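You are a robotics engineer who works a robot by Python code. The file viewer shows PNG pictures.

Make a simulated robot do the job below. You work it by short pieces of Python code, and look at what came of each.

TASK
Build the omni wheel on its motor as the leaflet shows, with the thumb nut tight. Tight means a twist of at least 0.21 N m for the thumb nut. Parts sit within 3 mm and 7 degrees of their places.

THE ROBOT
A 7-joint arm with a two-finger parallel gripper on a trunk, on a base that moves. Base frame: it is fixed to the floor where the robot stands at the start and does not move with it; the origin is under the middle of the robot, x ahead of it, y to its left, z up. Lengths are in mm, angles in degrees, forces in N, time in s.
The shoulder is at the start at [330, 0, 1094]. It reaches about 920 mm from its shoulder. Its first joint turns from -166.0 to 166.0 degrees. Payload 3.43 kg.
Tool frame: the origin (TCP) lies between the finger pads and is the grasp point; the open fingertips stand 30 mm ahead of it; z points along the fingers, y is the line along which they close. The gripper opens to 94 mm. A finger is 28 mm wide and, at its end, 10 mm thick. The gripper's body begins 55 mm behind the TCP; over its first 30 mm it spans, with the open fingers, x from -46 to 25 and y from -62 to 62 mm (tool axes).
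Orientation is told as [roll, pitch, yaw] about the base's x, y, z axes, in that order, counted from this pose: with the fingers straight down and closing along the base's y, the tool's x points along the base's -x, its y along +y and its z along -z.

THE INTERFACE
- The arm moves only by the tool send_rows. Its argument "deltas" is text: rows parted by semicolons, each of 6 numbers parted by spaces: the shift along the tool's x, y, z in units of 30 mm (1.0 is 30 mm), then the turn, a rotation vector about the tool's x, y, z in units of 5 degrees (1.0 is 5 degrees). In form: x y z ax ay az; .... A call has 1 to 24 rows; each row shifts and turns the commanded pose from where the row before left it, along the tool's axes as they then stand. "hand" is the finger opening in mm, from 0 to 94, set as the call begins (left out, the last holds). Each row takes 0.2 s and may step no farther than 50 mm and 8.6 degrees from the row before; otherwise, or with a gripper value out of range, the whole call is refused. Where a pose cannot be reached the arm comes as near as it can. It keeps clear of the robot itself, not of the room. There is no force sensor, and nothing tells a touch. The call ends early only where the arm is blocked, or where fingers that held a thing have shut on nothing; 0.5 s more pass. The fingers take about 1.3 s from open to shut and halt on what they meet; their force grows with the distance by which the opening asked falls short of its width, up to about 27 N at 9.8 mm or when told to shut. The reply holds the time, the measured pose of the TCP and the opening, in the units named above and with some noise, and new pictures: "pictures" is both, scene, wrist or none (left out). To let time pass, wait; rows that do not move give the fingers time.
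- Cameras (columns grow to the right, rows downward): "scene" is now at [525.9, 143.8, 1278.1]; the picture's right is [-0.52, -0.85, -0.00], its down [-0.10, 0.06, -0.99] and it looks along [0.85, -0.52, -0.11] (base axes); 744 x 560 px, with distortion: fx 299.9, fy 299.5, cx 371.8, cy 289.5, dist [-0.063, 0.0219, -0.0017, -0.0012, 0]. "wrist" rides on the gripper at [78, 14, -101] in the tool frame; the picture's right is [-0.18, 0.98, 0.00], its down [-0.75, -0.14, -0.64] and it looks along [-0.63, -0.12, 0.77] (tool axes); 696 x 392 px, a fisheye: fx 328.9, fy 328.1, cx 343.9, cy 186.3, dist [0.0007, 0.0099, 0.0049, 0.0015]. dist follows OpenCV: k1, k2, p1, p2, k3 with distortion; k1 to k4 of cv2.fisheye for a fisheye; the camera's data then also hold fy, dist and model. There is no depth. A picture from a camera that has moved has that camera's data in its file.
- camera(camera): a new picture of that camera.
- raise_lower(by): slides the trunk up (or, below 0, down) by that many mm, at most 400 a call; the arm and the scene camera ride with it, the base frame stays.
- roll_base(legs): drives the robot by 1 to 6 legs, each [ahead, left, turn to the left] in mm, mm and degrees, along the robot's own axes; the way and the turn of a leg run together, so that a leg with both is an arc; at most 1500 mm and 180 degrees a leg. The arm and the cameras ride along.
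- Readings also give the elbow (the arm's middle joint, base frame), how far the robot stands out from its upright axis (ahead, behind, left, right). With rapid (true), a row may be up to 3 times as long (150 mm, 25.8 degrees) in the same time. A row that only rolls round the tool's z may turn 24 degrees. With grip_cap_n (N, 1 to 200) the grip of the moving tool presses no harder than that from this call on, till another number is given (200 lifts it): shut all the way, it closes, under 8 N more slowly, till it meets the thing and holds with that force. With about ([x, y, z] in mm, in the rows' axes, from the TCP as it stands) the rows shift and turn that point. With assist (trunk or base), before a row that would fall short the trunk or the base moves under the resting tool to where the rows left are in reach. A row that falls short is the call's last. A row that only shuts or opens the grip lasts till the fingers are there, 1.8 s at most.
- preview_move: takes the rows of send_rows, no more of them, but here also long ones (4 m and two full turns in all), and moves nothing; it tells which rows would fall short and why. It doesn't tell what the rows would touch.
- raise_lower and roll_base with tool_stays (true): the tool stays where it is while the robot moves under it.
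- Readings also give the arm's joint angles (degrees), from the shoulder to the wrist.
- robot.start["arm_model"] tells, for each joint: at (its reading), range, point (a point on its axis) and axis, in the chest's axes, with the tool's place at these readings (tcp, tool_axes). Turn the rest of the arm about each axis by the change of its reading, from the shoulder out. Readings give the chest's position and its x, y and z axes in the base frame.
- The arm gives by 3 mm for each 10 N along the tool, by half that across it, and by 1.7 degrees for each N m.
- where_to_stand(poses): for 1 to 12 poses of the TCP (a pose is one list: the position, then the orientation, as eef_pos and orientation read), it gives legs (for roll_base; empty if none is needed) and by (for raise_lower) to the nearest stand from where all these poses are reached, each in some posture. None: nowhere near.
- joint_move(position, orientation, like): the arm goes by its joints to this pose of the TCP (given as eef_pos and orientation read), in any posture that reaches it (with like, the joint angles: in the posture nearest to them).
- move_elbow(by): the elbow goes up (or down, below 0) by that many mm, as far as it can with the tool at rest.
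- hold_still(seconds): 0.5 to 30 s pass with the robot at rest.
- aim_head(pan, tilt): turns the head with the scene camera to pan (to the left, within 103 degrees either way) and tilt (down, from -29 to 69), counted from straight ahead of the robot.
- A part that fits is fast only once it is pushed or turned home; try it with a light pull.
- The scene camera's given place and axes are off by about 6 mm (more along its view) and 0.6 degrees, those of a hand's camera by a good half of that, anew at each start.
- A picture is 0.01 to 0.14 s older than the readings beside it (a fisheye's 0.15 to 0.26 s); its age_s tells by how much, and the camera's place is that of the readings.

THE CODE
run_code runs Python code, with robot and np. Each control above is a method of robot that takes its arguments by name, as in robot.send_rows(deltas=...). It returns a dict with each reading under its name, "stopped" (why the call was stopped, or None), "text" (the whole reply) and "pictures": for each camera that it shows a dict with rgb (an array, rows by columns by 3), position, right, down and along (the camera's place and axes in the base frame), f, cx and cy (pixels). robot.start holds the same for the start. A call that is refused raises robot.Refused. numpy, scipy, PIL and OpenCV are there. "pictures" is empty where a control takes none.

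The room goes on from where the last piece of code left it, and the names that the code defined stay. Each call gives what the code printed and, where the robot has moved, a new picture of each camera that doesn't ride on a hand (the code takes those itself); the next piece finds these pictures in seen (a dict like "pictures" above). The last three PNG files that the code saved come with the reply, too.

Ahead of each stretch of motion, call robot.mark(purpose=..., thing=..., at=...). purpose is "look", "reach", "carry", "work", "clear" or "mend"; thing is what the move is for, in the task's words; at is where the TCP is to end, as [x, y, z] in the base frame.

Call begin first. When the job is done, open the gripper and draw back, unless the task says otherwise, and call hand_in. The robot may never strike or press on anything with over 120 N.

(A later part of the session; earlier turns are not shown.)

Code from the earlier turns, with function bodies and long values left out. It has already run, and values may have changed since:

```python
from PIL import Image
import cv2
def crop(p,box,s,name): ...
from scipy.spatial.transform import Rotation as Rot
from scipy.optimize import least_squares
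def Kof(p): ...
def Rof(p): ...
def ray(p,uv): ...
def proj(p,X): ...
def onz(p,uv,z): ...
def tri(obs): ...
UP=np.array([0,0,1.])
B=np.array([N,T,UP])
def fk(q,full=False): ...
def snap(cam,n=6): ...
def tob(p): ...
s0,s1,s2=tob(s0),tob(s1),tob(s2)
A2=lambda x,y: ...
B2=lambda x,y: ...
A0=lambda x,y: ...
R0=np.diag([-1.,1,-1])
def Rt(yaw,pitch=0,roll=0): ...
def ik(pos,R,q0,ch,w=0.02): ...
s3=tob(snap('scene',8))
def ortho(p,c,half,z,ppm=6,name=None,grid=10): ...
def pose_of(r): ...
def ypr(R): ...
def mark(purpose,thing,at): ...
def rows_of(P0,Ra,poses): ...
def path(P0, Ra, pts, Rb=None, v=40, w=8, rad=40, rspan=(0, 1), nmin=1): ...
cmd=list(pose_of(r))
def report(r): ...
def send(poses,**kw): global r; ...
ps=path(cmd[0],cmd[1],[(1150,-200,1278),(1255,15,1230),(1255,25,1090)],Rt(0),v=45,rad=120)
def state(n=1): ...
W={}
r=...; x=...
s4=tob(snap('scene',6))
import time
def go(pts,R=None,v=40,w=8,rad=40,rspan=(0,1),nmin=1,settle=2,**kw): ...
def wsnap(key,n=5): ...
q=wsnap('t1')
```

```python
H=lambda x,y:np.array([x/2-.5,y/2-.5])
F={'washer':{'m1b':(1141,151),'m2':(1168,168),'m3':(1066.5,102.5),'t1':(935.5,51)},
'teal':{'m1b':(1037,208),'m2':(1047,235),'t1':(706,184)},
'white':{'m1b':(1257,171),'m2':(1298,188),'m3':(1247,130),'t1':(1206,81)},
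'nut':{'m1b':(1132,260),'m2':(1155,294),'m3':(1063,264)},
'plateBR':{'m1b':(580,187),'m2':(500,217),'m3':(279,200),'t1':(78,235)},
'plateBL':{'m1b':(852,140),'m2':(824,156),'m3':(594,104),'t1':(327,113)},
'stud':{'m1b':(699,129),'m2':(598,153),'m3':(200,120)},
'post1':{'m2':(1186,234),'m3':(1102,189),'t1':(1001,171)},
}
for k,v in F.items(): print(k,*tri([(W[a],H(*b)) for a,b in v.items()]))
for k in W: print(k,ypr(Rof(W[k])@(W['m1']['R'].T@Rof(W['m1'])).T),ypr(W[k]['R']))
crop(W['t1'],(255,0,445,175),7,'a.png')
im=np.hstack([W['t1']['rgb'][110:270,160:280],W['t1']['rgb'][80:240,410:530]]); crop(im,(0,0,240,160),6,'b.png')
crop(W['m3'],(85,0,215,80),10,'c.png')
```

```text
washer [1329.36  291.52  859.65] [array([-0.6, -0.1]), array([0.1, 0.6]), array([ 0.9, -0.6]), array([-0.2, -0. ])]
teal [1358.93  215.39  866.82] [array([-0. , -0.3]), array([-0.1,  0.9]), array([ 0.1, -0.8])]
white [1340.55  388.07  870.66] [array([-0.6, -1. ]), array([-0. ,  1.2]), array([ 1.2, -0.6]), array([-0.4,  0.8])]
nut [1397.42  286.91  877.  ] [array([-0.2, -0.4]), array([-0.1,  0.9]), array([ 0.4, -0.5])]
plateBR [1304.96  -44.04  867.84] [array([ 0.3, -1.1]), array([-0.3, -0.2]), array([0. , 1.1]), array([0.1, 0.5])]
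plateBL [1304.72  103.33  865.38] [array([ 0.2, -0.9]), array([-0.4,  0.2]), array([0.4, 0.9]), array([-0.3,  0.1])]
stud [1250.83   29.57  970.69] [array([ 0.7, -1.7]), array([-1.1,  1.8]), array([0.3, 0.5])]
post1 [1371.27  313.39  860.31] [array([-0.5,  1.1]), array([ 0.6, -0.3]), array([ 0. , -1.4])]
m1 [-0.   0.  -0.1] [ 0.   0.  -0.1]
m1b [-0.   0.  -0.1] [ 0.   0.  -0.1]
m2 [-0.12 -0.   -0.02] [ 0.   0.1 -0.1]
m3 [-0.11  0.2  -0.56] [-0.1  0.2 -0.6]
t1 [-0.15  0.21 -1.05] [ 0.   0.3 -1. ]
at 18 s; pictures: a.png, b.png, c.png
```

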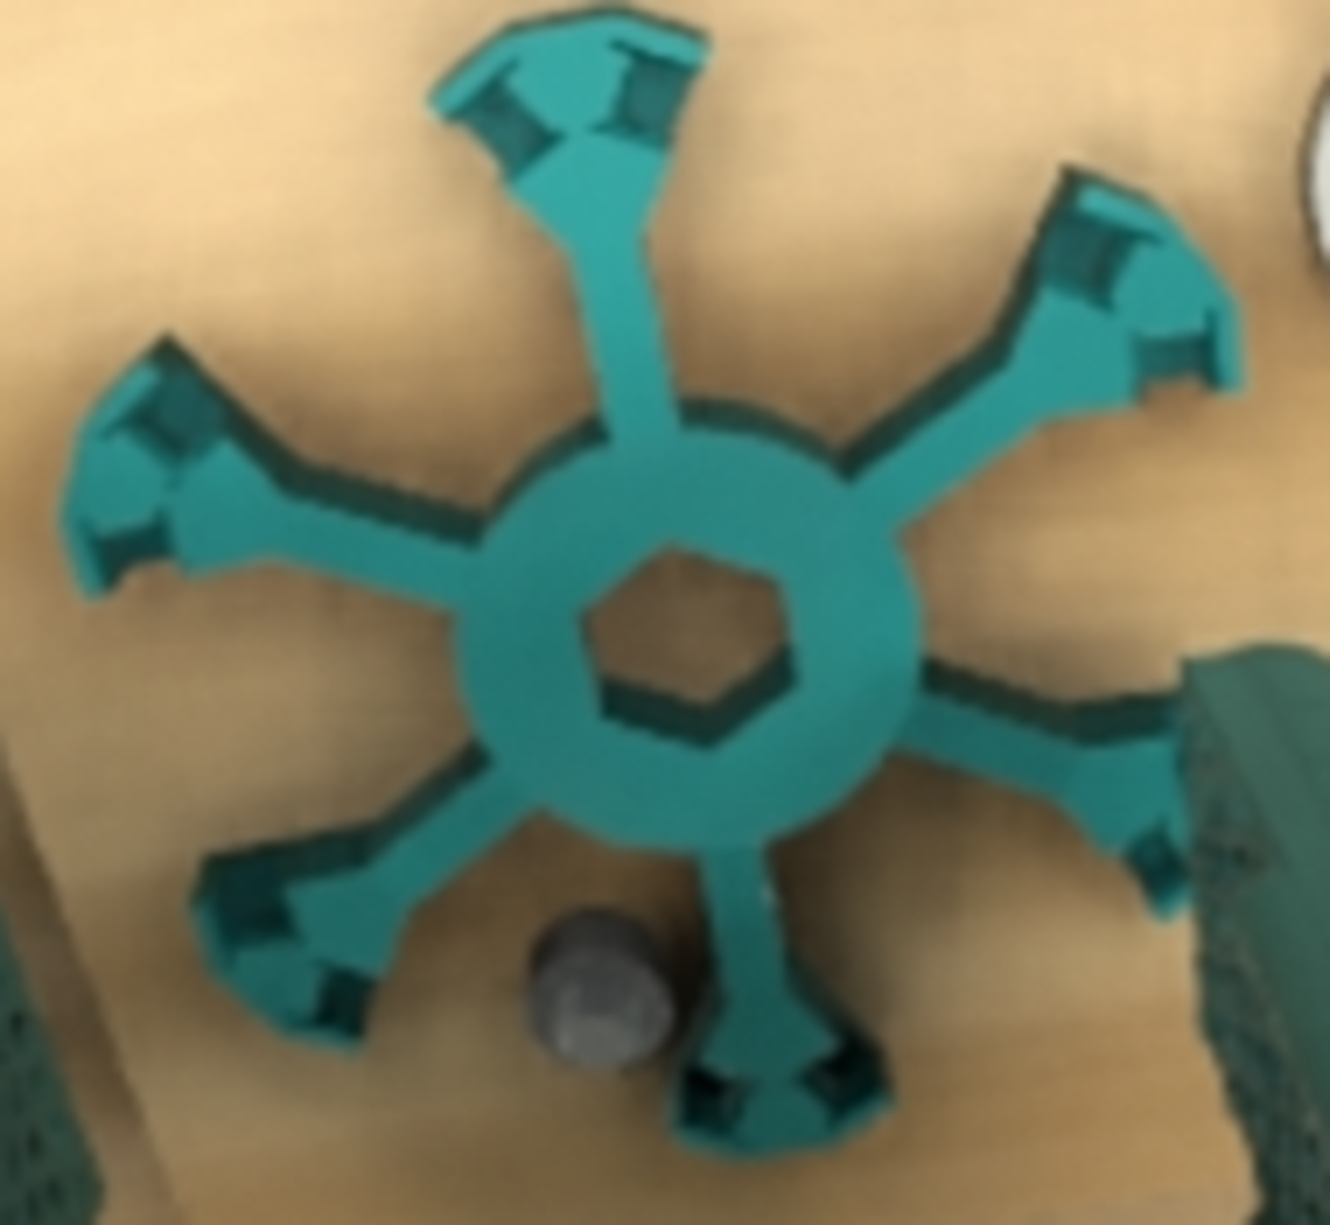

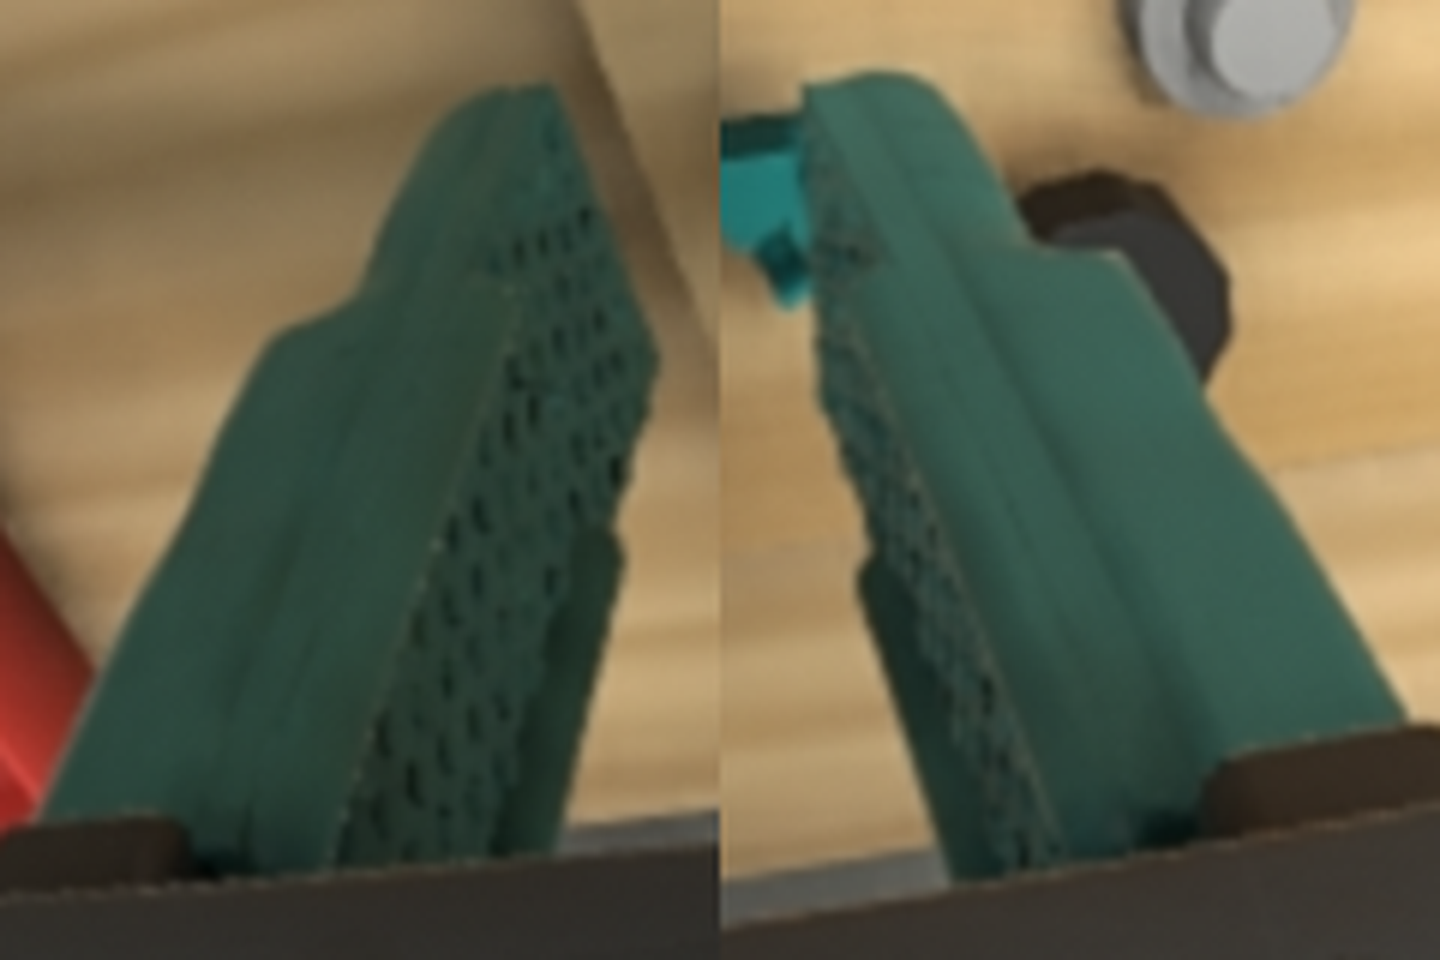

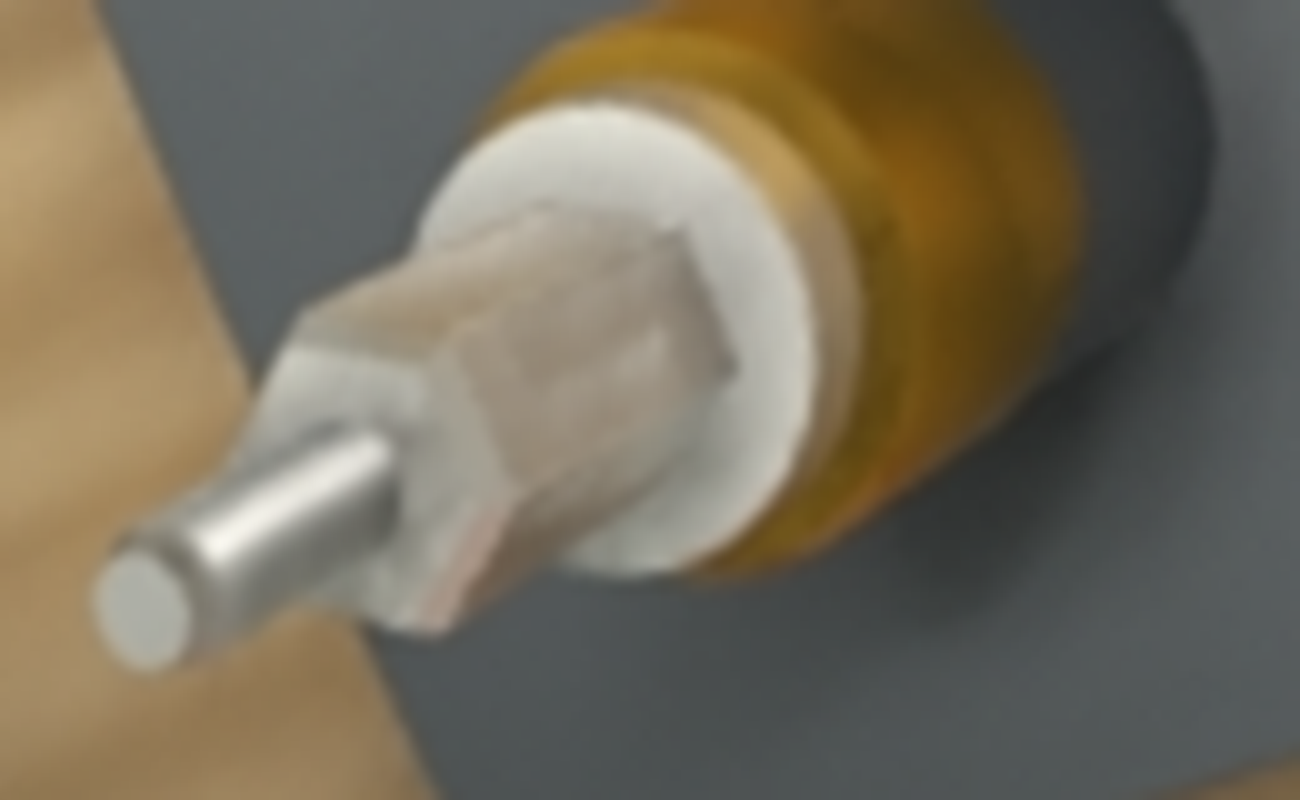

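```python
V=dict(W); V.update(s0=s0,s2=s2,s3=s3)
O={k:{a:H(*b) for a,b in v.items()} for k,v in F.items()}
O['teal']['t1']=np.array([255+690/7-.5,646/7-.5]); O['stud']['m3']=np.array([85+14.4-.5,60.8-.5]); O['stud']['m1b']=np.array([307+513/12-.5,5+718/12-.5])
for nm,a,b in [('white',A0(342,285),A2(470,448)),('teal',A0(630,283),A2(1060,217)),('washer',A0(503,318),A2(841,394)),('nut',A0(492,249),A2(760,205)),('post1',A0(464,276),A2(731,303)),('stud',A0(1028,172),B2(616,220)),('plateBL',A0(847,326),B2(78,620))]:
    O[nm]['s2']=np.array(b);O[nm]['s0']=np.array(a)
for k in O:
    if k!='stud' and 'm1b' in O[k]: O[k]['m1b']=O[k]['m1b']+[0.8,0]
def corr(p,rv,dt,fs=0,dc=(0,0)):
    q=dict(p); R=Rof(p); q['position']=p['position']+R@np.array(dt); R=R@Rot.from_rotvec(np.radians(rv)).as_matrix()
    q['right'],q['down'],q['along']=R.T; q['f']=p['f']*(1+fs/100); q['fy']=p['fy']*(1+fs/100); q['cx']=p['cx']+dc[0]; q['cy']=p['cy']+dc[1]; return q
names=list(O)
X0=np.array([tri([(V[a],b) for a,b in O[k].items()])[0] for k in names])
def res(x,show=False):
    out=[]; C={k:(corr(v,x[:3],[0,0,0],x[3]) if v['model']!='radial' else corr(v,x[4:7],x[7:10])) for k,v in V.items()}
    for i,k in enumerate(names):
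        X=x[10+3*i:13+3*i]; e=[proj(C[a],X)-b for a,b in O[k].items()]; out+=e
        if show: print(k,X,dict(zip(O[k],np.round(e,1).tolist())))
    return np.r_[np.ravel(out),x[:3]/.5*.4,x[3]/1*.4,x[4:7]/.6*.4,x[7:10]/6*.4]
s=least_squares(res,np.r_[np.zeros(10),X0.ravel()]); print(s.x[:10]); res(s.x,True)
# finger geometry in the tool frame
Rc=W['m1']['R'].T@Rof(W['m1'])
tc=dict(W['t1']); tc['position']=np.array([77.8,14.1,-101.4]); tc['right'],tc['down'],tc['along']=Rc.T
tc=corr(tc,s.x[:3],[0,0,0],s.x[3])
def ony(p,uv,y):
    d=ray(p,uv).reshape(-1,3); o=p['position']; return o+d*((y-o[1])/d[:,1])[:,None]
L=lambda x,y:(160+x/6-.5,110+y/6-.5); Rr=lambda x,y:(410+(x-720)/6-.5,80+y/6-.5)
print(ony(tc,[L(552,85),L(659,355),L(615,525),L(520,290),L(330,860),L(490,265)],-38.1))
print(ony(tc,[Rr(804,86),Rr(820,395),Rr(872,540),Rr(845,310),Rr(1065,860),Rr(880,260)],38.1))
```

```text
[ 0.94  0.15  0.66  0.88  0.03 -1.   -0.55  3.6   4.54 -6.77]
washer [1328.46  293.25  858.41] {'m1b': [-1.4, -0.1], 'm2': [0.4, 0.2], 'm3': [0.8, -0.7], 't1': [-0.2, 0.3], 's2': [-0.1, -0.2], 's0': [-0.3, -0.1]}
teal [1357.51  217.25  865.11] {'m1b': [-0.5, 0.1], 'm2': [0.7, 1.0], 't1': [0.2, -0.3], 's2': [1.0, 0.7], 's0': [0.2, -0.0]}
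white [1338.43  384.08  875.12] {'m1b': [-1.2, -0.9], 'm2': [0.9, 1.1], 'm3': [1.2, -0.9], 't1': [-1.4, 0.2], 's2': [-1.0, -0.7], 's0': [-1.0, -0.4]}
nut [1401.86  293.23  867.65] {'m1b': [-1.1, -0.1], 'm2': [-0.2, 0.4], 'm3': [1.2, -0.2], 's2': [0.6, 0.0], 's0': [-0.0, 0.2]}
plateBR [1301.88  -41.23  862.62] {'m1b': [-0.4, -0.9], 'm2': [0.3, -0.6], 'm3': [0.4, 0.9], 't1': [-0.2, 0.3]}
plateBL [1302.21  105.94  862.65] {'m1b': [-0.6, -0.8], 'm2': [0.1, -0.3], 'm3': [0.8, 0.8], 't1': [-0.1, -0.1], 's2': [0.4, -0.4], 's0': [0.5, -0.2]}
stud [1248.87   31.46  968.82] {'m1b': [0.3, -1.6], 'm2': [-0.5, 1.5], 'm3': [0.2, -0.4], 's2': [-0.4, 0.1], 's0': [0.5, -0.7]}
post1 [1368.71  311.96  863.32] {'m2': [0.6, 1.5], 'm3': [0.8, 0.2], 't1': [-1.0, -0.6], 's2': [-0.0, 1.0], 's0': [-0.1, 0.7]}
[[ 18.77 -38.1   27.34]
 [ -7.01 -38.1   27.69]
 [ -7.44 -38.1    7.04]
 [ 12.97 -38.1    8.37]
 [ 11.66 -38.1  -40.67]
 [ 16.94 -38.1    5.61]]
[[ 18.26  38.1   26.98]
 [ -9.69  38.1   29.44]
 [-10.84  38.1   11.51]
 [  5.03  38.1   17.58]
 [  3.48  38.1  -34.93]
 [ 15.65  38.1    5.53]]
at 18 s; pictures: none, as the robot has not moved
```

```python
C={k:corr(v,s.x[:3],[0,0,0],s.x[3]) for k,v in W.items()}
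ortho(C['t1'],(1357.5,217.2),60,865.1,11,'a.png')
ortho(C['m3'],(1345,350),(85,100),863,6,'b.png')
im=np.hstack([ortho(C[k],(1249,31.4),25,z,12,None) for k,z in (('m1b',924),('m2',924))]); im2=np.hstack([ortho(C[k],(1249,31.4),25,z,12,None) for k,z in (('m3',924),('m3',952))])
Image.fromarray(np.vstack([im,im2])).save('c.png')
```

```text
at 18 s; pictures: a.png, b.png, c.png
```

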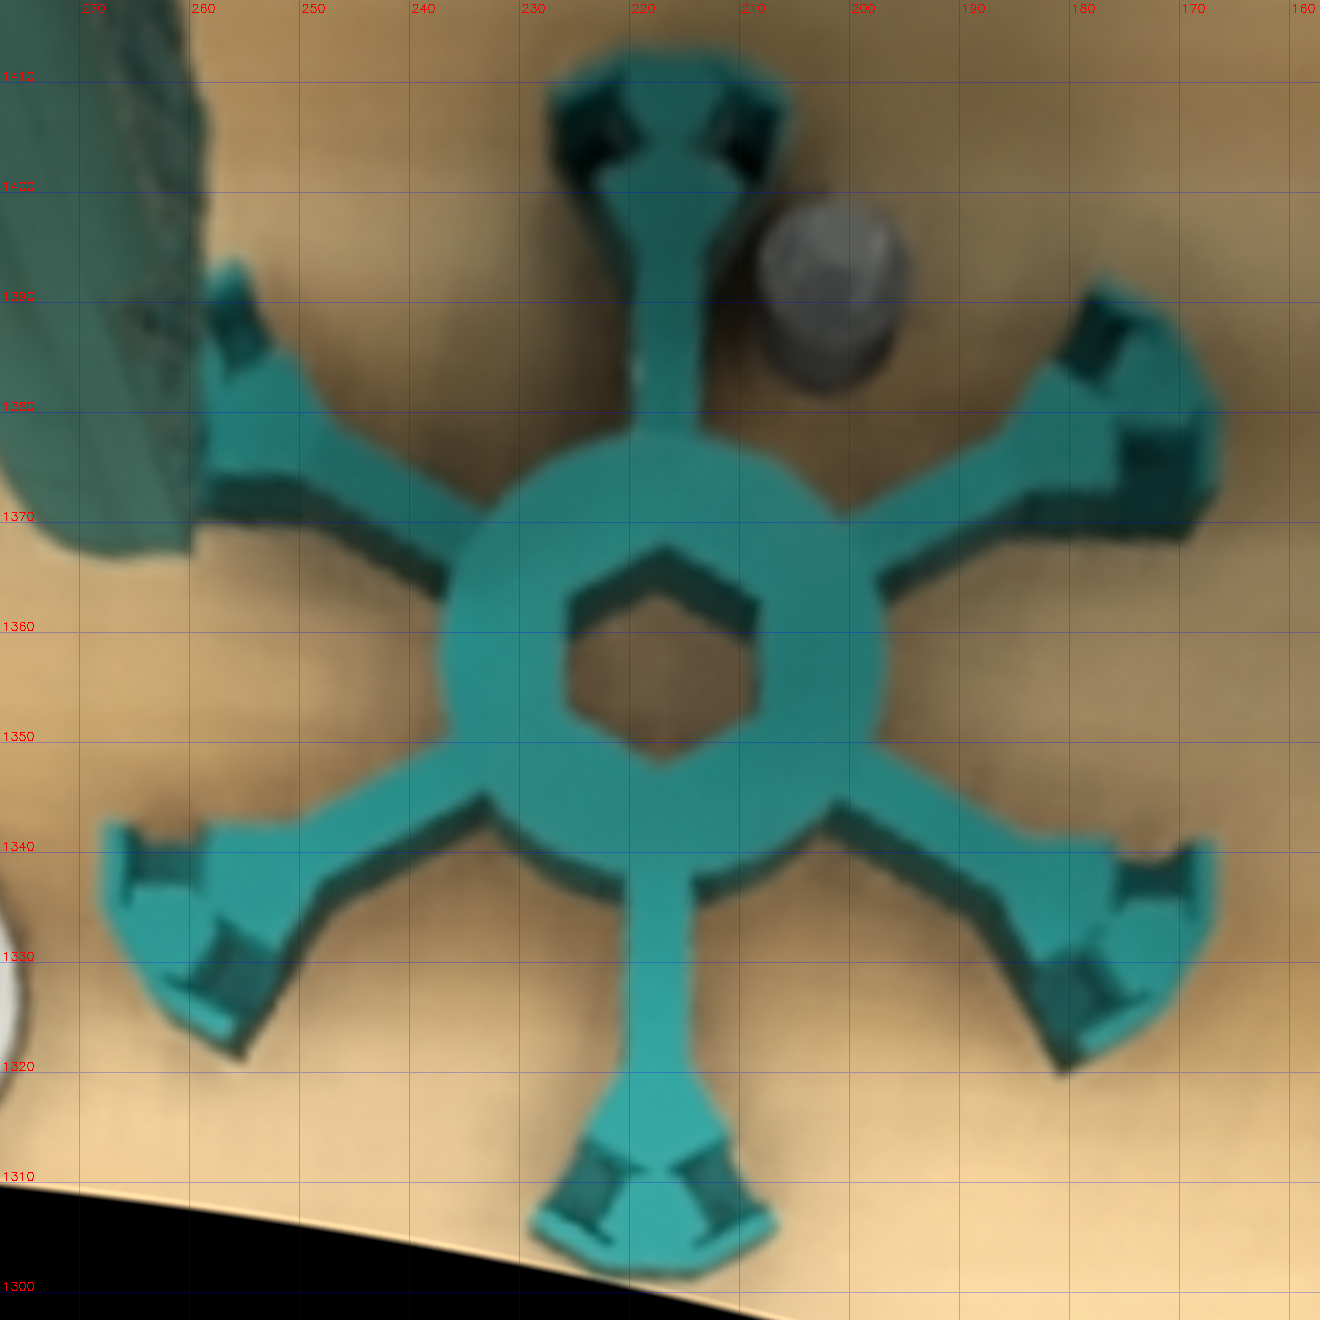

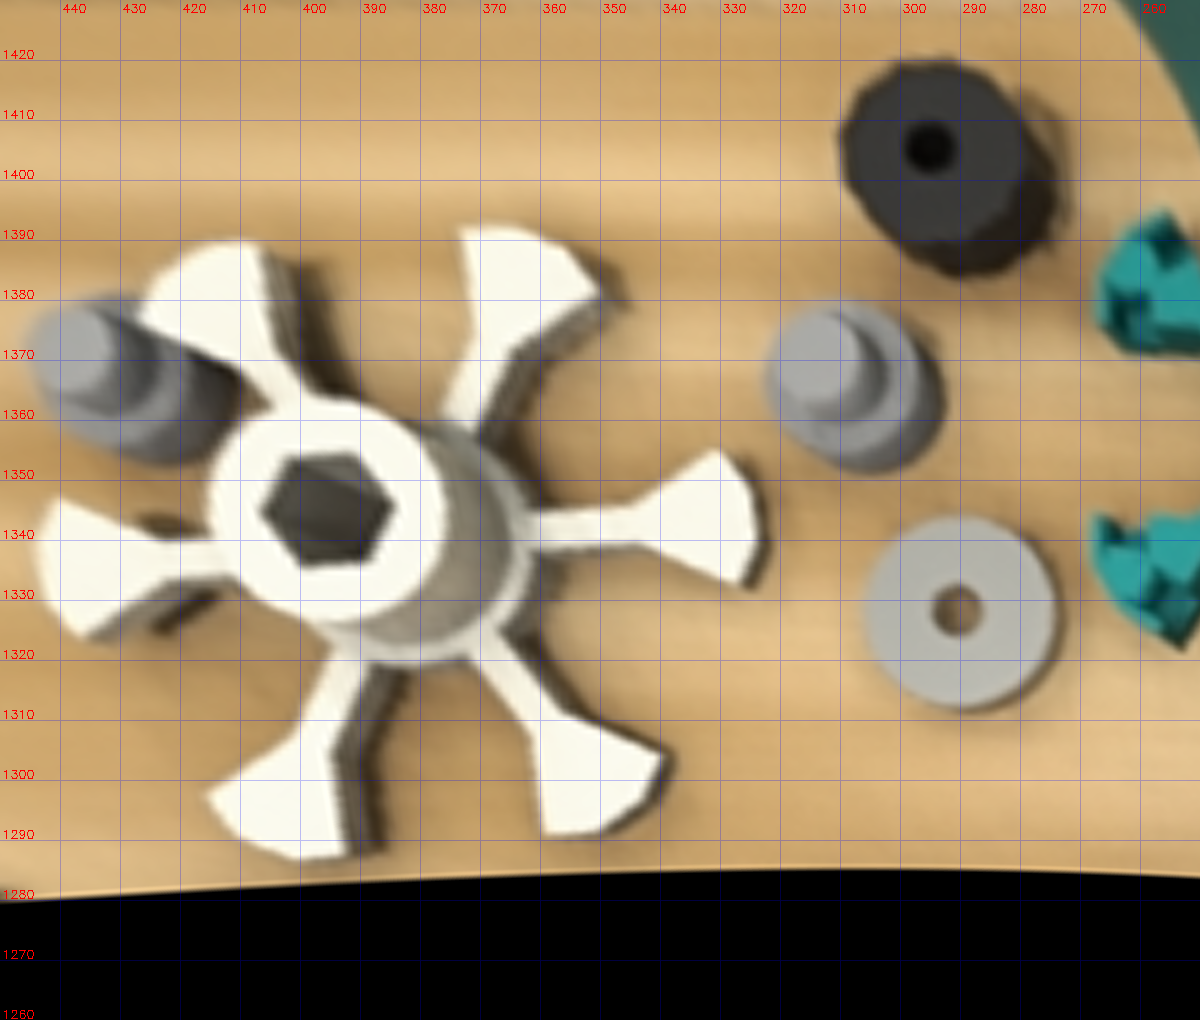

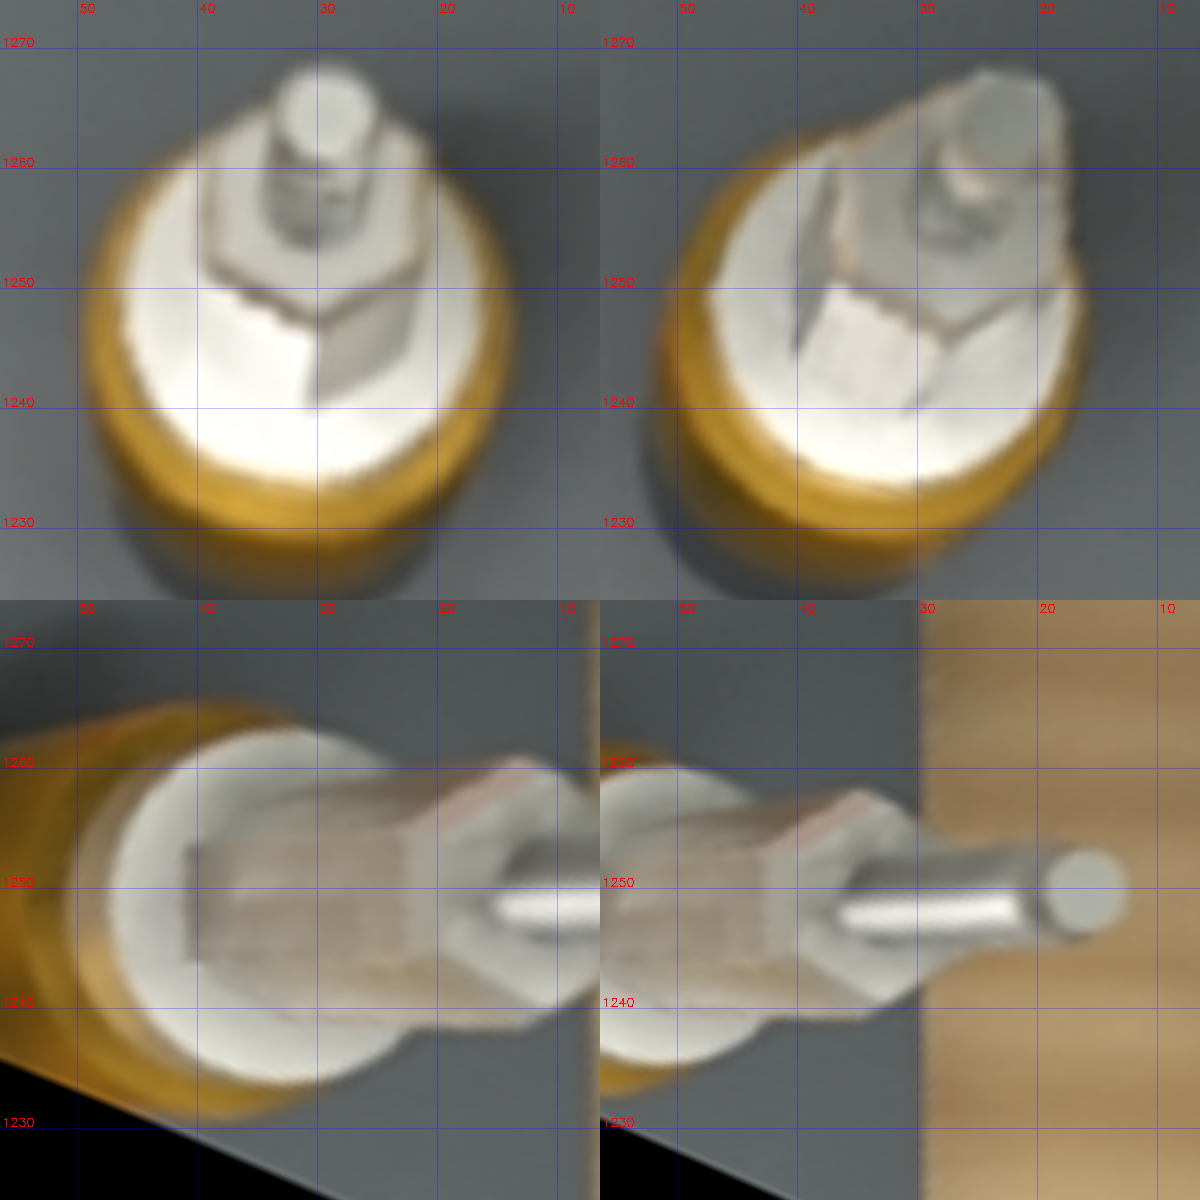

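```python
src=r'''
from scipy.ndimage import map_coordinates, gaussian_filter1d
from collections import ChainMap
WD=np.array(W['m1']['dist'],float)
def Rv(v):
    v=np.radians(np.array(v,float)); a=np.linalg.norm(v)
    if a<1e-12: return np.eye(3)
    k=v/a; K=np.array([[0,-k[2],k[1]],[k[2],0,-k[0]],[-k[1],k[0],0]]); return np.eye(3)+np.sin(a)*K+(1-np.cos(a))*K@K
def g3(G,k): return np.array([G[k+'x'],G[k+'y'],G[k+'z']])
def s3_(k,v,sig=None):
    for a,b in zip('xyz',v): setp(k+a,b,sig)
def setp(k,v,sig=None):
    G[k]=float(v)
    if sig: PR[k]=(float(v),sig)
def toolpose(G,k): return g3(G,k+'.P'), Rv(g3(G,k+'.r'))@W[k]['cmd'][1]
def wcam(G,P,R): return (P+R@g3(G,'c.P'), R@Rc@Rv(g3(G,'c.r')), 328.9*(1+G['c.f']/100),328.1*(1+G['c.f']/100+G['c.a']/100),343.9+G['c.cx'],186.3+G['c.cy'],G['c.k']/100)
def cam(G,k): return wcam(G,*toolpose(G,k))
def pj(c,X):
    Y=(np.reshape(X,(-1,3))-c[0])@c[1]; rr=np.hypot(Y[:,0],Y[:,1])+1e-12; t=np.arctan2(rr,Y[:,2]); t2=t*t
    td=t*(1+t2*(WD[0]+c[6]+t2*(WD[1]+t2*(WD[2]+t2*WD[3]))))
    return np.c_[c[2]*td*Y[:,0]/rr+c[4],c[3]*td*Y[:,1]/rr+c[5]]
def asdict(k,c=None):
    c=c or cam(G,k); q=dict(W[k]); q['position']=c[0]; q['right'],q['down'],q['along']=c[1].T; q['f'],q['fy'],q['cx'],q['cy']=c[2:6]; q['dist']=WD+[c[6],0,0,0]; return q
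def intool(k): return asdict(k,wcam(G,np.zeros(3),np.eye(3)))
# a curve: X (points), Tn (tangent), On (outward normal of the wall), wall depth
def seg(a,b,z,wall,n=None,m=1.2):
    a=np.array(a,float);b=np.array(b,float);L=np.linalg.norm(b-a);t=(b-a)/L; s=np.linspace(m,L-m,n)
    return np.c_[a+s[:,None]*t,np.full(n,z),np.tile([t[0],t[1],0,t[1],-t[0],0,wall],(n,1))]
def arc(R,z,wall,n=24,a0=0,a1=360,hole=False):
    a=np.radians(np.linspace(a0,a1,n,endpoint=(a1-a0<360))); c,s=np.cos(a),np.sin(a); o=-1 if hole else 1; Z=0*a
    return np.c_[R*c,R*s,Z+z,-s,c,Z,o*c,o*s,Z,Z+wall]
def xf(E,P,R):
    E=E.copy(); E[:,:3]=E[:,:3]@R.T+P; E[:,3:6]=E[:,3:6]@R.T; E[:,6:9]=E[:,6:9]@R.T; return E
RZ6=[Rv([0,0,30+60*i]) for i in range(6)]
def six(E): return np.vstack([xf(E,0,R) for R in RZ6])
def opose(G,o): return g3(G,o+'.P'), Rv([G.get(o+'.rx',0),G.get(o+'.ry',0),0])@Rv([0,0,G.get(o+'.rz',0)])
def spokes(G,s,th):
    hg,sw,uo=G[s+'.hg'],G[s+'.sw'],G[s+'.uo']; d=np.array([.8660254,.5]); nn=np.array([.5,-.8660254]); M=np.array([1,-1])
    a=d*20+nn*sw; b=d*37.5+nn*sw
    return [seg(a,b,0,th,6),seg(b*M,a*M,0,th,6),seg((uo,17),(uo,23),0,th,2),seg((uo,-23),(uo,-17),0,th,2)],hg
def m_teal(G):
    E,hg=spokes(G,'T',9); ha=G['T.ha']; e=ha*.57735
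    E+=[seg((34.5,hg),(41,hg),0,9,3),seg((41,-hg),(34.5,-hg),0,9,3),arc(G['T.R'],0,9,5,-15,15),seg((ha,e),(ha,-e),0,9,4,1.8)]
    return six(np.vstack(E))
def m_white(G):
    E,hg=spokes(G,'Wh',7); ha=G['Wh.ha']; e=ha*.57735
    E+=[seg((34.5,hg),(50,hg),0,7,5),seg((50,-hg),(34.5,-hg),0,7,5),arc(G['Wh.R'],G['Wh.h'],13,5,-20,20),seg((ha,e),(ha,-e),G['Wh.h'],20,4,1.8)]
    return six(np.vstack(E))
def m_washer(G): return np.vstack([arc(G['Wa.R'],0,3,36),arc(G['Wa.r'],0,3,16,hole=True)])
def m_post(G): return np.vstack([arc(G['Po.R'],-G['Po.h'],8,24),arc(G['Po.r'],0,6,16)])
def m_nut(G): return np.vstack([arc(G['Nu.r'],0,0,16,hole=True)])
def rect(a,b,z,w,n=14): return np.vstack([seg((a,-b),(a,b),z,w,n,4),seg((a,b),(-a,b),z,w,n,4),seg((-a,b),(-a,-b),z,w,n,4),seg((-a,-b),(a,-b),z,w,n,4)])
def m_plate(G): return rect(G['M.a'],G['M.b'],0,10,24)
def m_shaft(G): return np.vstack([arc(G['M.Rc'],G['M.hc'],4,36),arc(G['M.Rs'],G['M.hs'],0,16)])
def m_stud(G): return arc(G['M.Rs'],G['M.hs'],0,16)
def m_board(G): return rect(G['B.a'],G['B.b'],0,6,30)
OBJ={'teal':(m_teal,'teal'),'white':(m_white,'white'),'washer':(m_washer,'washer'),'post1':(m_post,'post1'),'post2':(m_post,'post2'),'nut':(m_nut,'nut'),'plate':(m_plate,'motor'),'shaft':(m_shaft,'motor'),'stud':(m_stud,'motor'),'board':(m_board,'board')}
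def wpose(G,pn,k):
    P,R=opose(G,pn)
    if pn.startswith('h_'):
        Pt,Rt_=toolpose(G,k); Q=Rt_@R0; return Pt+Q@P,Q@R
    return P,R
def edges(G,o,k):
    f,pn=OBJ[o]; return xf(f(G),*wpose(G,pn,k))
def cyl(P,R,z0,z1,Rm=np.eye(3)): return np.vstack([arc(R,z0,0,24)[:,:3],arc(R,z1,0,24)[:,:3]])@Rm.T+P
def fmask(k):
    m=np.zeros((392,696),np.uint8); c=wcam(G,np.zeros(3),np.eye(3)); g=W[k]['grip']/2
    for sg in (1,-1):
        for (t,z0,z1) in ((10,-60,30),(17,-60,5),(20,-60,-15)):
            X=np.array([(x,sg*y,z) for x in(-14,14) for y in (g,g+t) for z in np.linspace(z0,z1,5)]); cv2.fillConvexPoly(m,cv2.convexHull(pj(c,X).round().astype(np.int32)),1)
    cv2.fillPoly(m,[np.array([(146,258),(340,240),(535,212),(572,285),(610,392),(100,392),(118,322)])],1)
    m=cv2.dilate(m,np.ones((7,7),np.uint8)); yy,xx=np.mgrid[:392,:696]; m[np.hypot(xx-344,yy-186)>365]=1; m[:4]=1;m[:,:4]=1;m[:,-4:]=1;m[-4:]=1
    return m
def hubsolid(P,R,th):
    out=[cyl(P,20,-th,0,R)]
    for i in range(6):
        Q=R@Rv([0,0,60*i])
        for poly in ([(15,3),(15,-3),(40,3),(40,-3)],[(38,3),(38,-3),(52,11),(52,-11),(55.5,4),(55.5,-4)]):
            out.append(np.array([(x,y,z) for x,y in poly for z in (0,-th)])@Q.T+P)
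    return out
SOLID={}
def occl(k,o):
    m=np.zeros((392,696),np.uint8); c=cam(G,k); L=[]; Pm=g3(G,'motor.P')
    if o=='plate': L+=[cyl(Pm,18.5,0,G['M.hc']),cyl(Pm,10,50,G['M.hs']-18),cyl(Pm,4,50,G['M.hs'])]
    if o=='board':
        for oo in ('nut',):
            if oo in VIS[k]: L.append(cyl(g3(G,'nut.P'),16,-13,0))
    for oo in VIS[k]:
        if oo in SOLID and oo!=o and o not in SOLID[oo][1]: L+=SOLID[oo][0](k)
    for X in L: cv2.fillConvexPoly(m,cv2.convexHull(pj(c,X).round().astype(np.int32)),1)
    return cv2.dilate(m,np.ones((5,5),np.uint8))
def selfocc(o,E,C,k):
    f,pn=OBJ[o]; P,R=wpose(G,pn,k); X=(E[:,:3]-P)@R; C=(C-P)@R; bad=np.zeros(len(X),bool)
    cy={m_shaft:[(11,G['M.hc']+1,G['M.hs']-17),(5,G['M.hc']+1,G['M.hs']-.1)],m_white:[(G['Wh.R']+1.2,.5,G['Wh.h']-.1)],m_post:[(G['Po.r']+1.5,-G['Po.h']+.3,-.1)]}.get(f,[])
    for rr,z0,z1 in cy:
        for z in np.linspace(z0,z1,12):
            s=(z-X[:,2])/(C[2]-X[:,2]); Y=X+(C-X)*s[:,None]; bad|=(s>0)&(np.hypot(Y[:,0],Y[:,1])<rr)
    return bad
def assoc(k,o,rng=3,thr=4):
    c=cam(G,k); E=edges(G,o,k); u=pj(c,E[:,:3]); t=pj(c,E[:,:3]+.1*E[:,3:6])-u; t/=np.linalg.norm(t,axis=1)[:,None]; n=np.c_[t[:,1],-t[:,0]]
    m=fmask(k)|occl(k,o); ui=u.round().astype(int); ok=(ui[:,0]>0)&(ui[:,0]<695)&(ui[:,1]>0)&(ui[:,1]<391)
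    ok[ok]=m[ui[ok,1],ui[ok,0]]==0; ok&=~selfocc(o,E,c[0],k)
    facing=((c[0]-E[:,:3])*E[:,6:9]).sum(1)>0; wd=((pj(c,E[:,:3]-E[:,9:10]*UP)-u)*n).sum(1)
    ok&=~(facing&(np.abs(wd)<3.5)&(np.abs(wd)>.25))
    idx=np.where(ok)[0]
    if not len(idx): return idx,u[idx],n[idx]
    s=np.arange(-rng-2,rng+2.01,.25); im=W[k]['rgbf']; prof=0
    for dt in (-.8,0,.8):
        Q=u[idx,None]+s[None,:,None]*n[idx,None]+dt*t[idx,None]
        prof=prof+cv2.remap(im,Q[...,0].astype(np.float32),Q[...,1].astype(np.float32),cv2.INTER_CUBIC,borderMode=cv2.BORDER_REPLICATE)/3
    g=np.linalg.norm(gaussian_filter1d(prof,2,axis=1,order=1),axis=2)*4
    pk=np.zeros_like(g); pk[:,1:-1]=(g[:,1:-1]>g[:,:-2])&(g[:,1:-1]>=g[:,2:]); sc=pk*g*np.exp(-(s/rng)**2)*(np.abs(s)<=rng)
    w_=np.where(facing&(np.abs(wd)>1),wd,0)[idx]; sc[(s[None]*np.sign(w_)[:,None]>np.abs(w_)[:,None]*.55)]=0
    j=np.clip(sc.argmax(1),1,len(s)-2); a=np.arange(len(idx)); good=(sc[a,j]>0)&(g[a,j]>thr)
    d=s[j]+.25*.5*(g[a,j-1]-g[a,j+1])/(g[a,j-1]-2*g[a,j]+g[a,j+1]-1e-9)
    return idx[good],(u[idx]+d[:,None]*n[idx])[good],n[idx][good]
class Spy(dict):
    def __init__(s,G): s.G=G; s.used=set()
    def __getitem__(s,k): s.used.add(k); return s.G[k]
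    def get(s,k,d=0): s.used.add(k); return s.G.get(k,d)
def addview(k,vis):
    q=W[k]; VIS[k]=list(vis); s3_(k+'.P',q['cmd'][0]+g3(G,'o.P')); s3_(k+'.r',np.degrees(Rot.from_matrix(q['R']@q['cmd'][1].T).as_rotvec()))
    q['r1']=g3(G,k+'.r'); q['r2']=np.degrees(Rot.from_matrix(Rof(q)@Rc.T@q['cmd'][1].T).as_rotvec())
def viewprior(k):
    q=W[k]
    def f(G):
        P,R=toolpose(G,k); rv=g3(G,k+'.r')
        return np.r_[(P-q['P'])/1.,(P+R@g3(G,'n.P')-q['position'])/.8,(P-q['cmd'][0]-g3(G,'o.P'))/q.get('csig',.7),(rv-q['r1'])/.08,(rv+R@g3(G,'n.r')-q['r2'])/.08]
    return f
EXTRA={}; AS={}
def solve(views,free,rngs=(4,3,2,1.5),objs=None,sig=.45,show=True,extra=True):
    for rng in rngs:
        blocks=[]
        for k in views:
            blocks.append((viewprior(k),False,None))
            for o in VIS[k]:
                if objs and o not in objs: continue
                idx,uv,n=AS[k,o]=assoc(k,o,rng)
                if len(idx): blocks.append((lambda G,k=k,o=o,idx=idx,uv=uv,n=n:((pj(cam(G,k),edges(G,o,k)[idx,:3])-uv)*n).sum(1)/sig,True,(k,o)))
        if extra: blocks+=[(f,False,None) for f in EXTRA.values()]
        us=[]
        for f,_,_ in blocks: sp=Spy(G); f(sp); us.append([a for a in sp.used if a in G and free(a)])
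        names=sorted(set(sum(us,[]))); ix={a:i for i,a in enumerate(names)}
        for it in range(2):
            Js=[];rs=[];rb=[]
            for (f,rob,_),u in zip(blocks,us):
                if not u: continue
                r0=f(G); J=np.zeros((len(r0),len(names)))
                for a in u: v=G[a]; G[a]=v+1e-3; J[:,ix[a]]=(f(G)-r0)/1e-3; G[a]=v
                Js.append(J);rs.append(r0);rb.append(np.full(len(r0),rob))
            J=np.vstack(Js);r0=np.concatenate(rs);rb=np.concatenate(rb)
            pw=np.array([1/PR[a][1]**2 if a in PR else 1/400 for a in names]); pr=np.array([G[a]-PR[a][0] if a in PR else 0 for a in names]); dx=np.zeros(len(names))
            for _ in range(8):
                w=np.where(rb,1/(1+((r0+J@dx)*sig/(.25*rng))**2),1); Hh=J.T@(J*w[:,None])+np.diag(pw); dx=-np.linalg.solve(Hh,J.T@(w*r0)+pw*pr)
            for a,d in zip(names,dx): G[a]+=d
    SD.update(zip(names,np.sqrt(np.diag(np.linalg.inv(Hh)))))
    if show:
        for k in (views if show is True else show): print(k,'dP',g3(G,k+'.P')-W[k]['cmd'][0],'r',g3(G,k+'.r'),' '.join('%s:%d/%.2f'%(t[1],len(f(G)),np.median(np.abs(f(G)))*sig*1.48) for f,_,t in blocks if t and t[0]==k))
def pp(*pre):
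    for p_ in pre: print(' '.join('%s=%.2f(%.2f)'%(a,G[a],SD.get(a,0)) for a in G if a.startswith(p_+'.')))
def overlay(k,box,s,name,more=None):
    im=np.array(Image.fromarray(W[k]['rgb']).crop(box).resize((int((box[2]-box[0])*s),int((box[3]-box[1])*s)),Image.BICUBIC)); c=cam(G,k)
    f=lambda u:tuple(int(v) for v in np.clip(((u+.5-box[:2])*s).round(),-9999,9999))
    for o in VIS[k]:
        u=pj(c,edges(G,o,k)[:,:3]); used=set(AS.get((k,o),[[]])[0])
        for i,x in enumerate(u): cv2.circle(im,f(x),2 if i in used else 1,(255,0,0) if i in used else (0,0,255),-1)
    if more is not None:
        for x in pj(c,more): cv2.circle(im,f(x),1,(255,255,0),-1)
    if name: Image.fromarray(im).save(name)
    return im
'''
G={};PR={};SD={};VIS={}
exec(src)
s3_('c.P',[77.8,14.1,-101.5],3.5); s3_('c.r',[0,0,0],.5); s3_('n.P',[78,14,-101],.3); s3_('n.r',[0,0,0],.1); s3_('o.P',[0,0.8,1.9],2)
setp('c.f',0,1);setp('c.a',0,.1);setp('c.cx',0,2);setp('c.cy',0,2);setp('c.k',0,.5)
G.update({'c.rx':.94,'c.ry':.15,'c.rz':.66,'c.f':.88})
for a,b in {'T.hg':16.6,'T.sw':3,'T.uo':50.5,'T.ha':8.7,'T.R':20.3,'Wh.hg':16.6,'Wh.sw':3,'Wh.uo':50.5,'Wh.ha':8.7,'Wh.R':18,'Wh.h':13,'Wa.R':16,'Wa.r':4.4,'Po.R':13,'Po.r':7,'Po.h':6,'Nu.r':4.2,'M.a':55,'M.b':75,'M.Rc':15,'M.hc':62,'M.Rs':3.2,'M.hs':106,'B.a':115,'B.b':166}.items(): setp(a,b,2)
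s3_('teal.P',[1357.8,217,865.1]); G['teal.rz']=-1
s3_('white.P',[1339.3,383.3,863]); G['white.rz']=33
s3_('washer.P',[1328.7,293.3,858.4]); s3_('post1.P',[1369.5,312.5,865]); s3_('nut.P',[1402,293.2,867.6]); s3_('motor.P',[1248.6,32,862.6]); G['motor.rz']=0
s3_('board.P',[1313,320,856]); G['board.rz']=0
print(onz(C['t1'],[H(580,383),H(1312,266),H(437,0),H(1370,40)],856))
SOLID['white']=(lambda k:hubsolid(*opose(G,'white'),7),[])
for k in ('m1b','m2','m3','t1'): addview(k,['teal','white','washer','post1','nut','plate','shaft'])
VIS['t1'].remove('nut')
t0=time.time(); views=['m1b','m2','m3','t1']
solve(views,lambda a:not a.startswith('c.P'),rngs=(5,4,3,2,1.5)); print(time.time()-t0)
pp('c','o','n','teal','T','white','Wh','washer','Wa','post1','Po','nut','motor','M')
overlay('m3',(0,0,696,200),2.5,'a.png');overlay('t1',(0,0,696,200),2.5,'b.png');overlay('m2',(200,0,696,200),3.5,'c.png')
```

```text
[[1431.6   152.17  856.  ]
 [1435.24  493.97  856.  ]
 [1281.71  151.86  856.  ]
 [1326.96  495.66  856.  ]]
m1b dP [0.04 0.66 2.52] r [ 0.09 -0.01 -0.19] teal:140/0.19 white:151/0.39 washer:28/0.22 post1:21/0.14 nut:16/0.22 plate:63/0.21 shaft:28/0.21
m2 dP [0.49 0.67 3.03] r [ 0.02  0.09 -0.13] teal:135/0.18 white:154/0.44 washer:27/0.16 post1:26/0.14 nut:16/0.10 plate:62/0.21 shaft:25/0.33
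m3 dP [0.33 1.6  1.78] r [-0.09  0.22  0.06] teal:90/0.20 white:146/0.38 washer:28/0.08 post1:27/0.15 nut:16/0.20 plate:37/0.19 shaft:26/0.08
t1 dP [-0.2   0.62  1.63] r [-0.13  0.3  -0.02] teal:148/0.17 white:126/0.53 washer:28/0.15 post1:32/0.13 plate:40/0.17 shaft:5/0.26
2.2605373859405518
c.Px=77.80(0.00) c.Py=14.10(0.00) c.Pz=-101.50(0.00) c.rx=0.53(0.15) c.ry=0.36(0.23) c.rz=-0.23(0.14) c.f=1.31(0.26) c.a=-0.11(0.08) c.cx=0.09(1.32) c.cy=-1.97(0.76) c.k=-0.35(0.14)
o.Px=0.16(0.48) o.Py=0.88(0.48) o.Pz=2.23(0.48)
n.Px=77.96(0.27) n.Py=14.00(0.27) n.Pz=-101.11(0.27) n.rx=0.05(0.05) n.ry=-0.04(0.05) n.rz=-0.01(0.05)
teal.Px=1359.00(0.68) teal.Py=216.04(0.60) teal.Pz=867.94(0.80) teal.rz=0.02(0.18)
T.hg=15.71(0.06) T.sw=2.95(0.03) T.uo=49.52(0.17) T.ha=8.61(0.06) T.R=20.01(0.07)
white.Px=1337.53(0.96) white.Py=380.50(1.03) white.Pz=864.94(1.09) white.rz=37.15(0.20)
Wh.hg=15.13(0.09) Wh.sw=3.31(0.06) Wh.uo=53.13(0.26) Wh.ha=8.87(0.07) Wh.R=18.02(0.10) Wh.h=12.50(0.10)
washer.Px=1328.67(0.75) washer.Py=290.07(0.69) washer.Pz=863.05(0.93)
Wa.R=15.71(0.10) Wa.r=4.19(0.11)
post1.Px=1366.38(0.85) post1.Py=308.78(0.79) post1.Pz=871.36(0.97)
Po.R=12.78(0.07) Po.r=7.02(0.08) Po.h=6.09(0.17)
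nut.Px=1399.27(1.16) nut.Py=289.92(1.11) nut.Pz=873.52(1.42)
motor.Px=1252.29(0.62) motor.Py=30.49(0.47) motor.Pz=865.92(0.78) motor.rz=0.80(0.18)
M.a=54.91(0.23) M.b=74.50(0.20) M.Rc=14.83(0.07) M.hc=58.78(0.26) M.Rs=2.99(0.05) M.hs=105.36(0.35)
at 18 s; pictures: a.png, b.png, c.png
```

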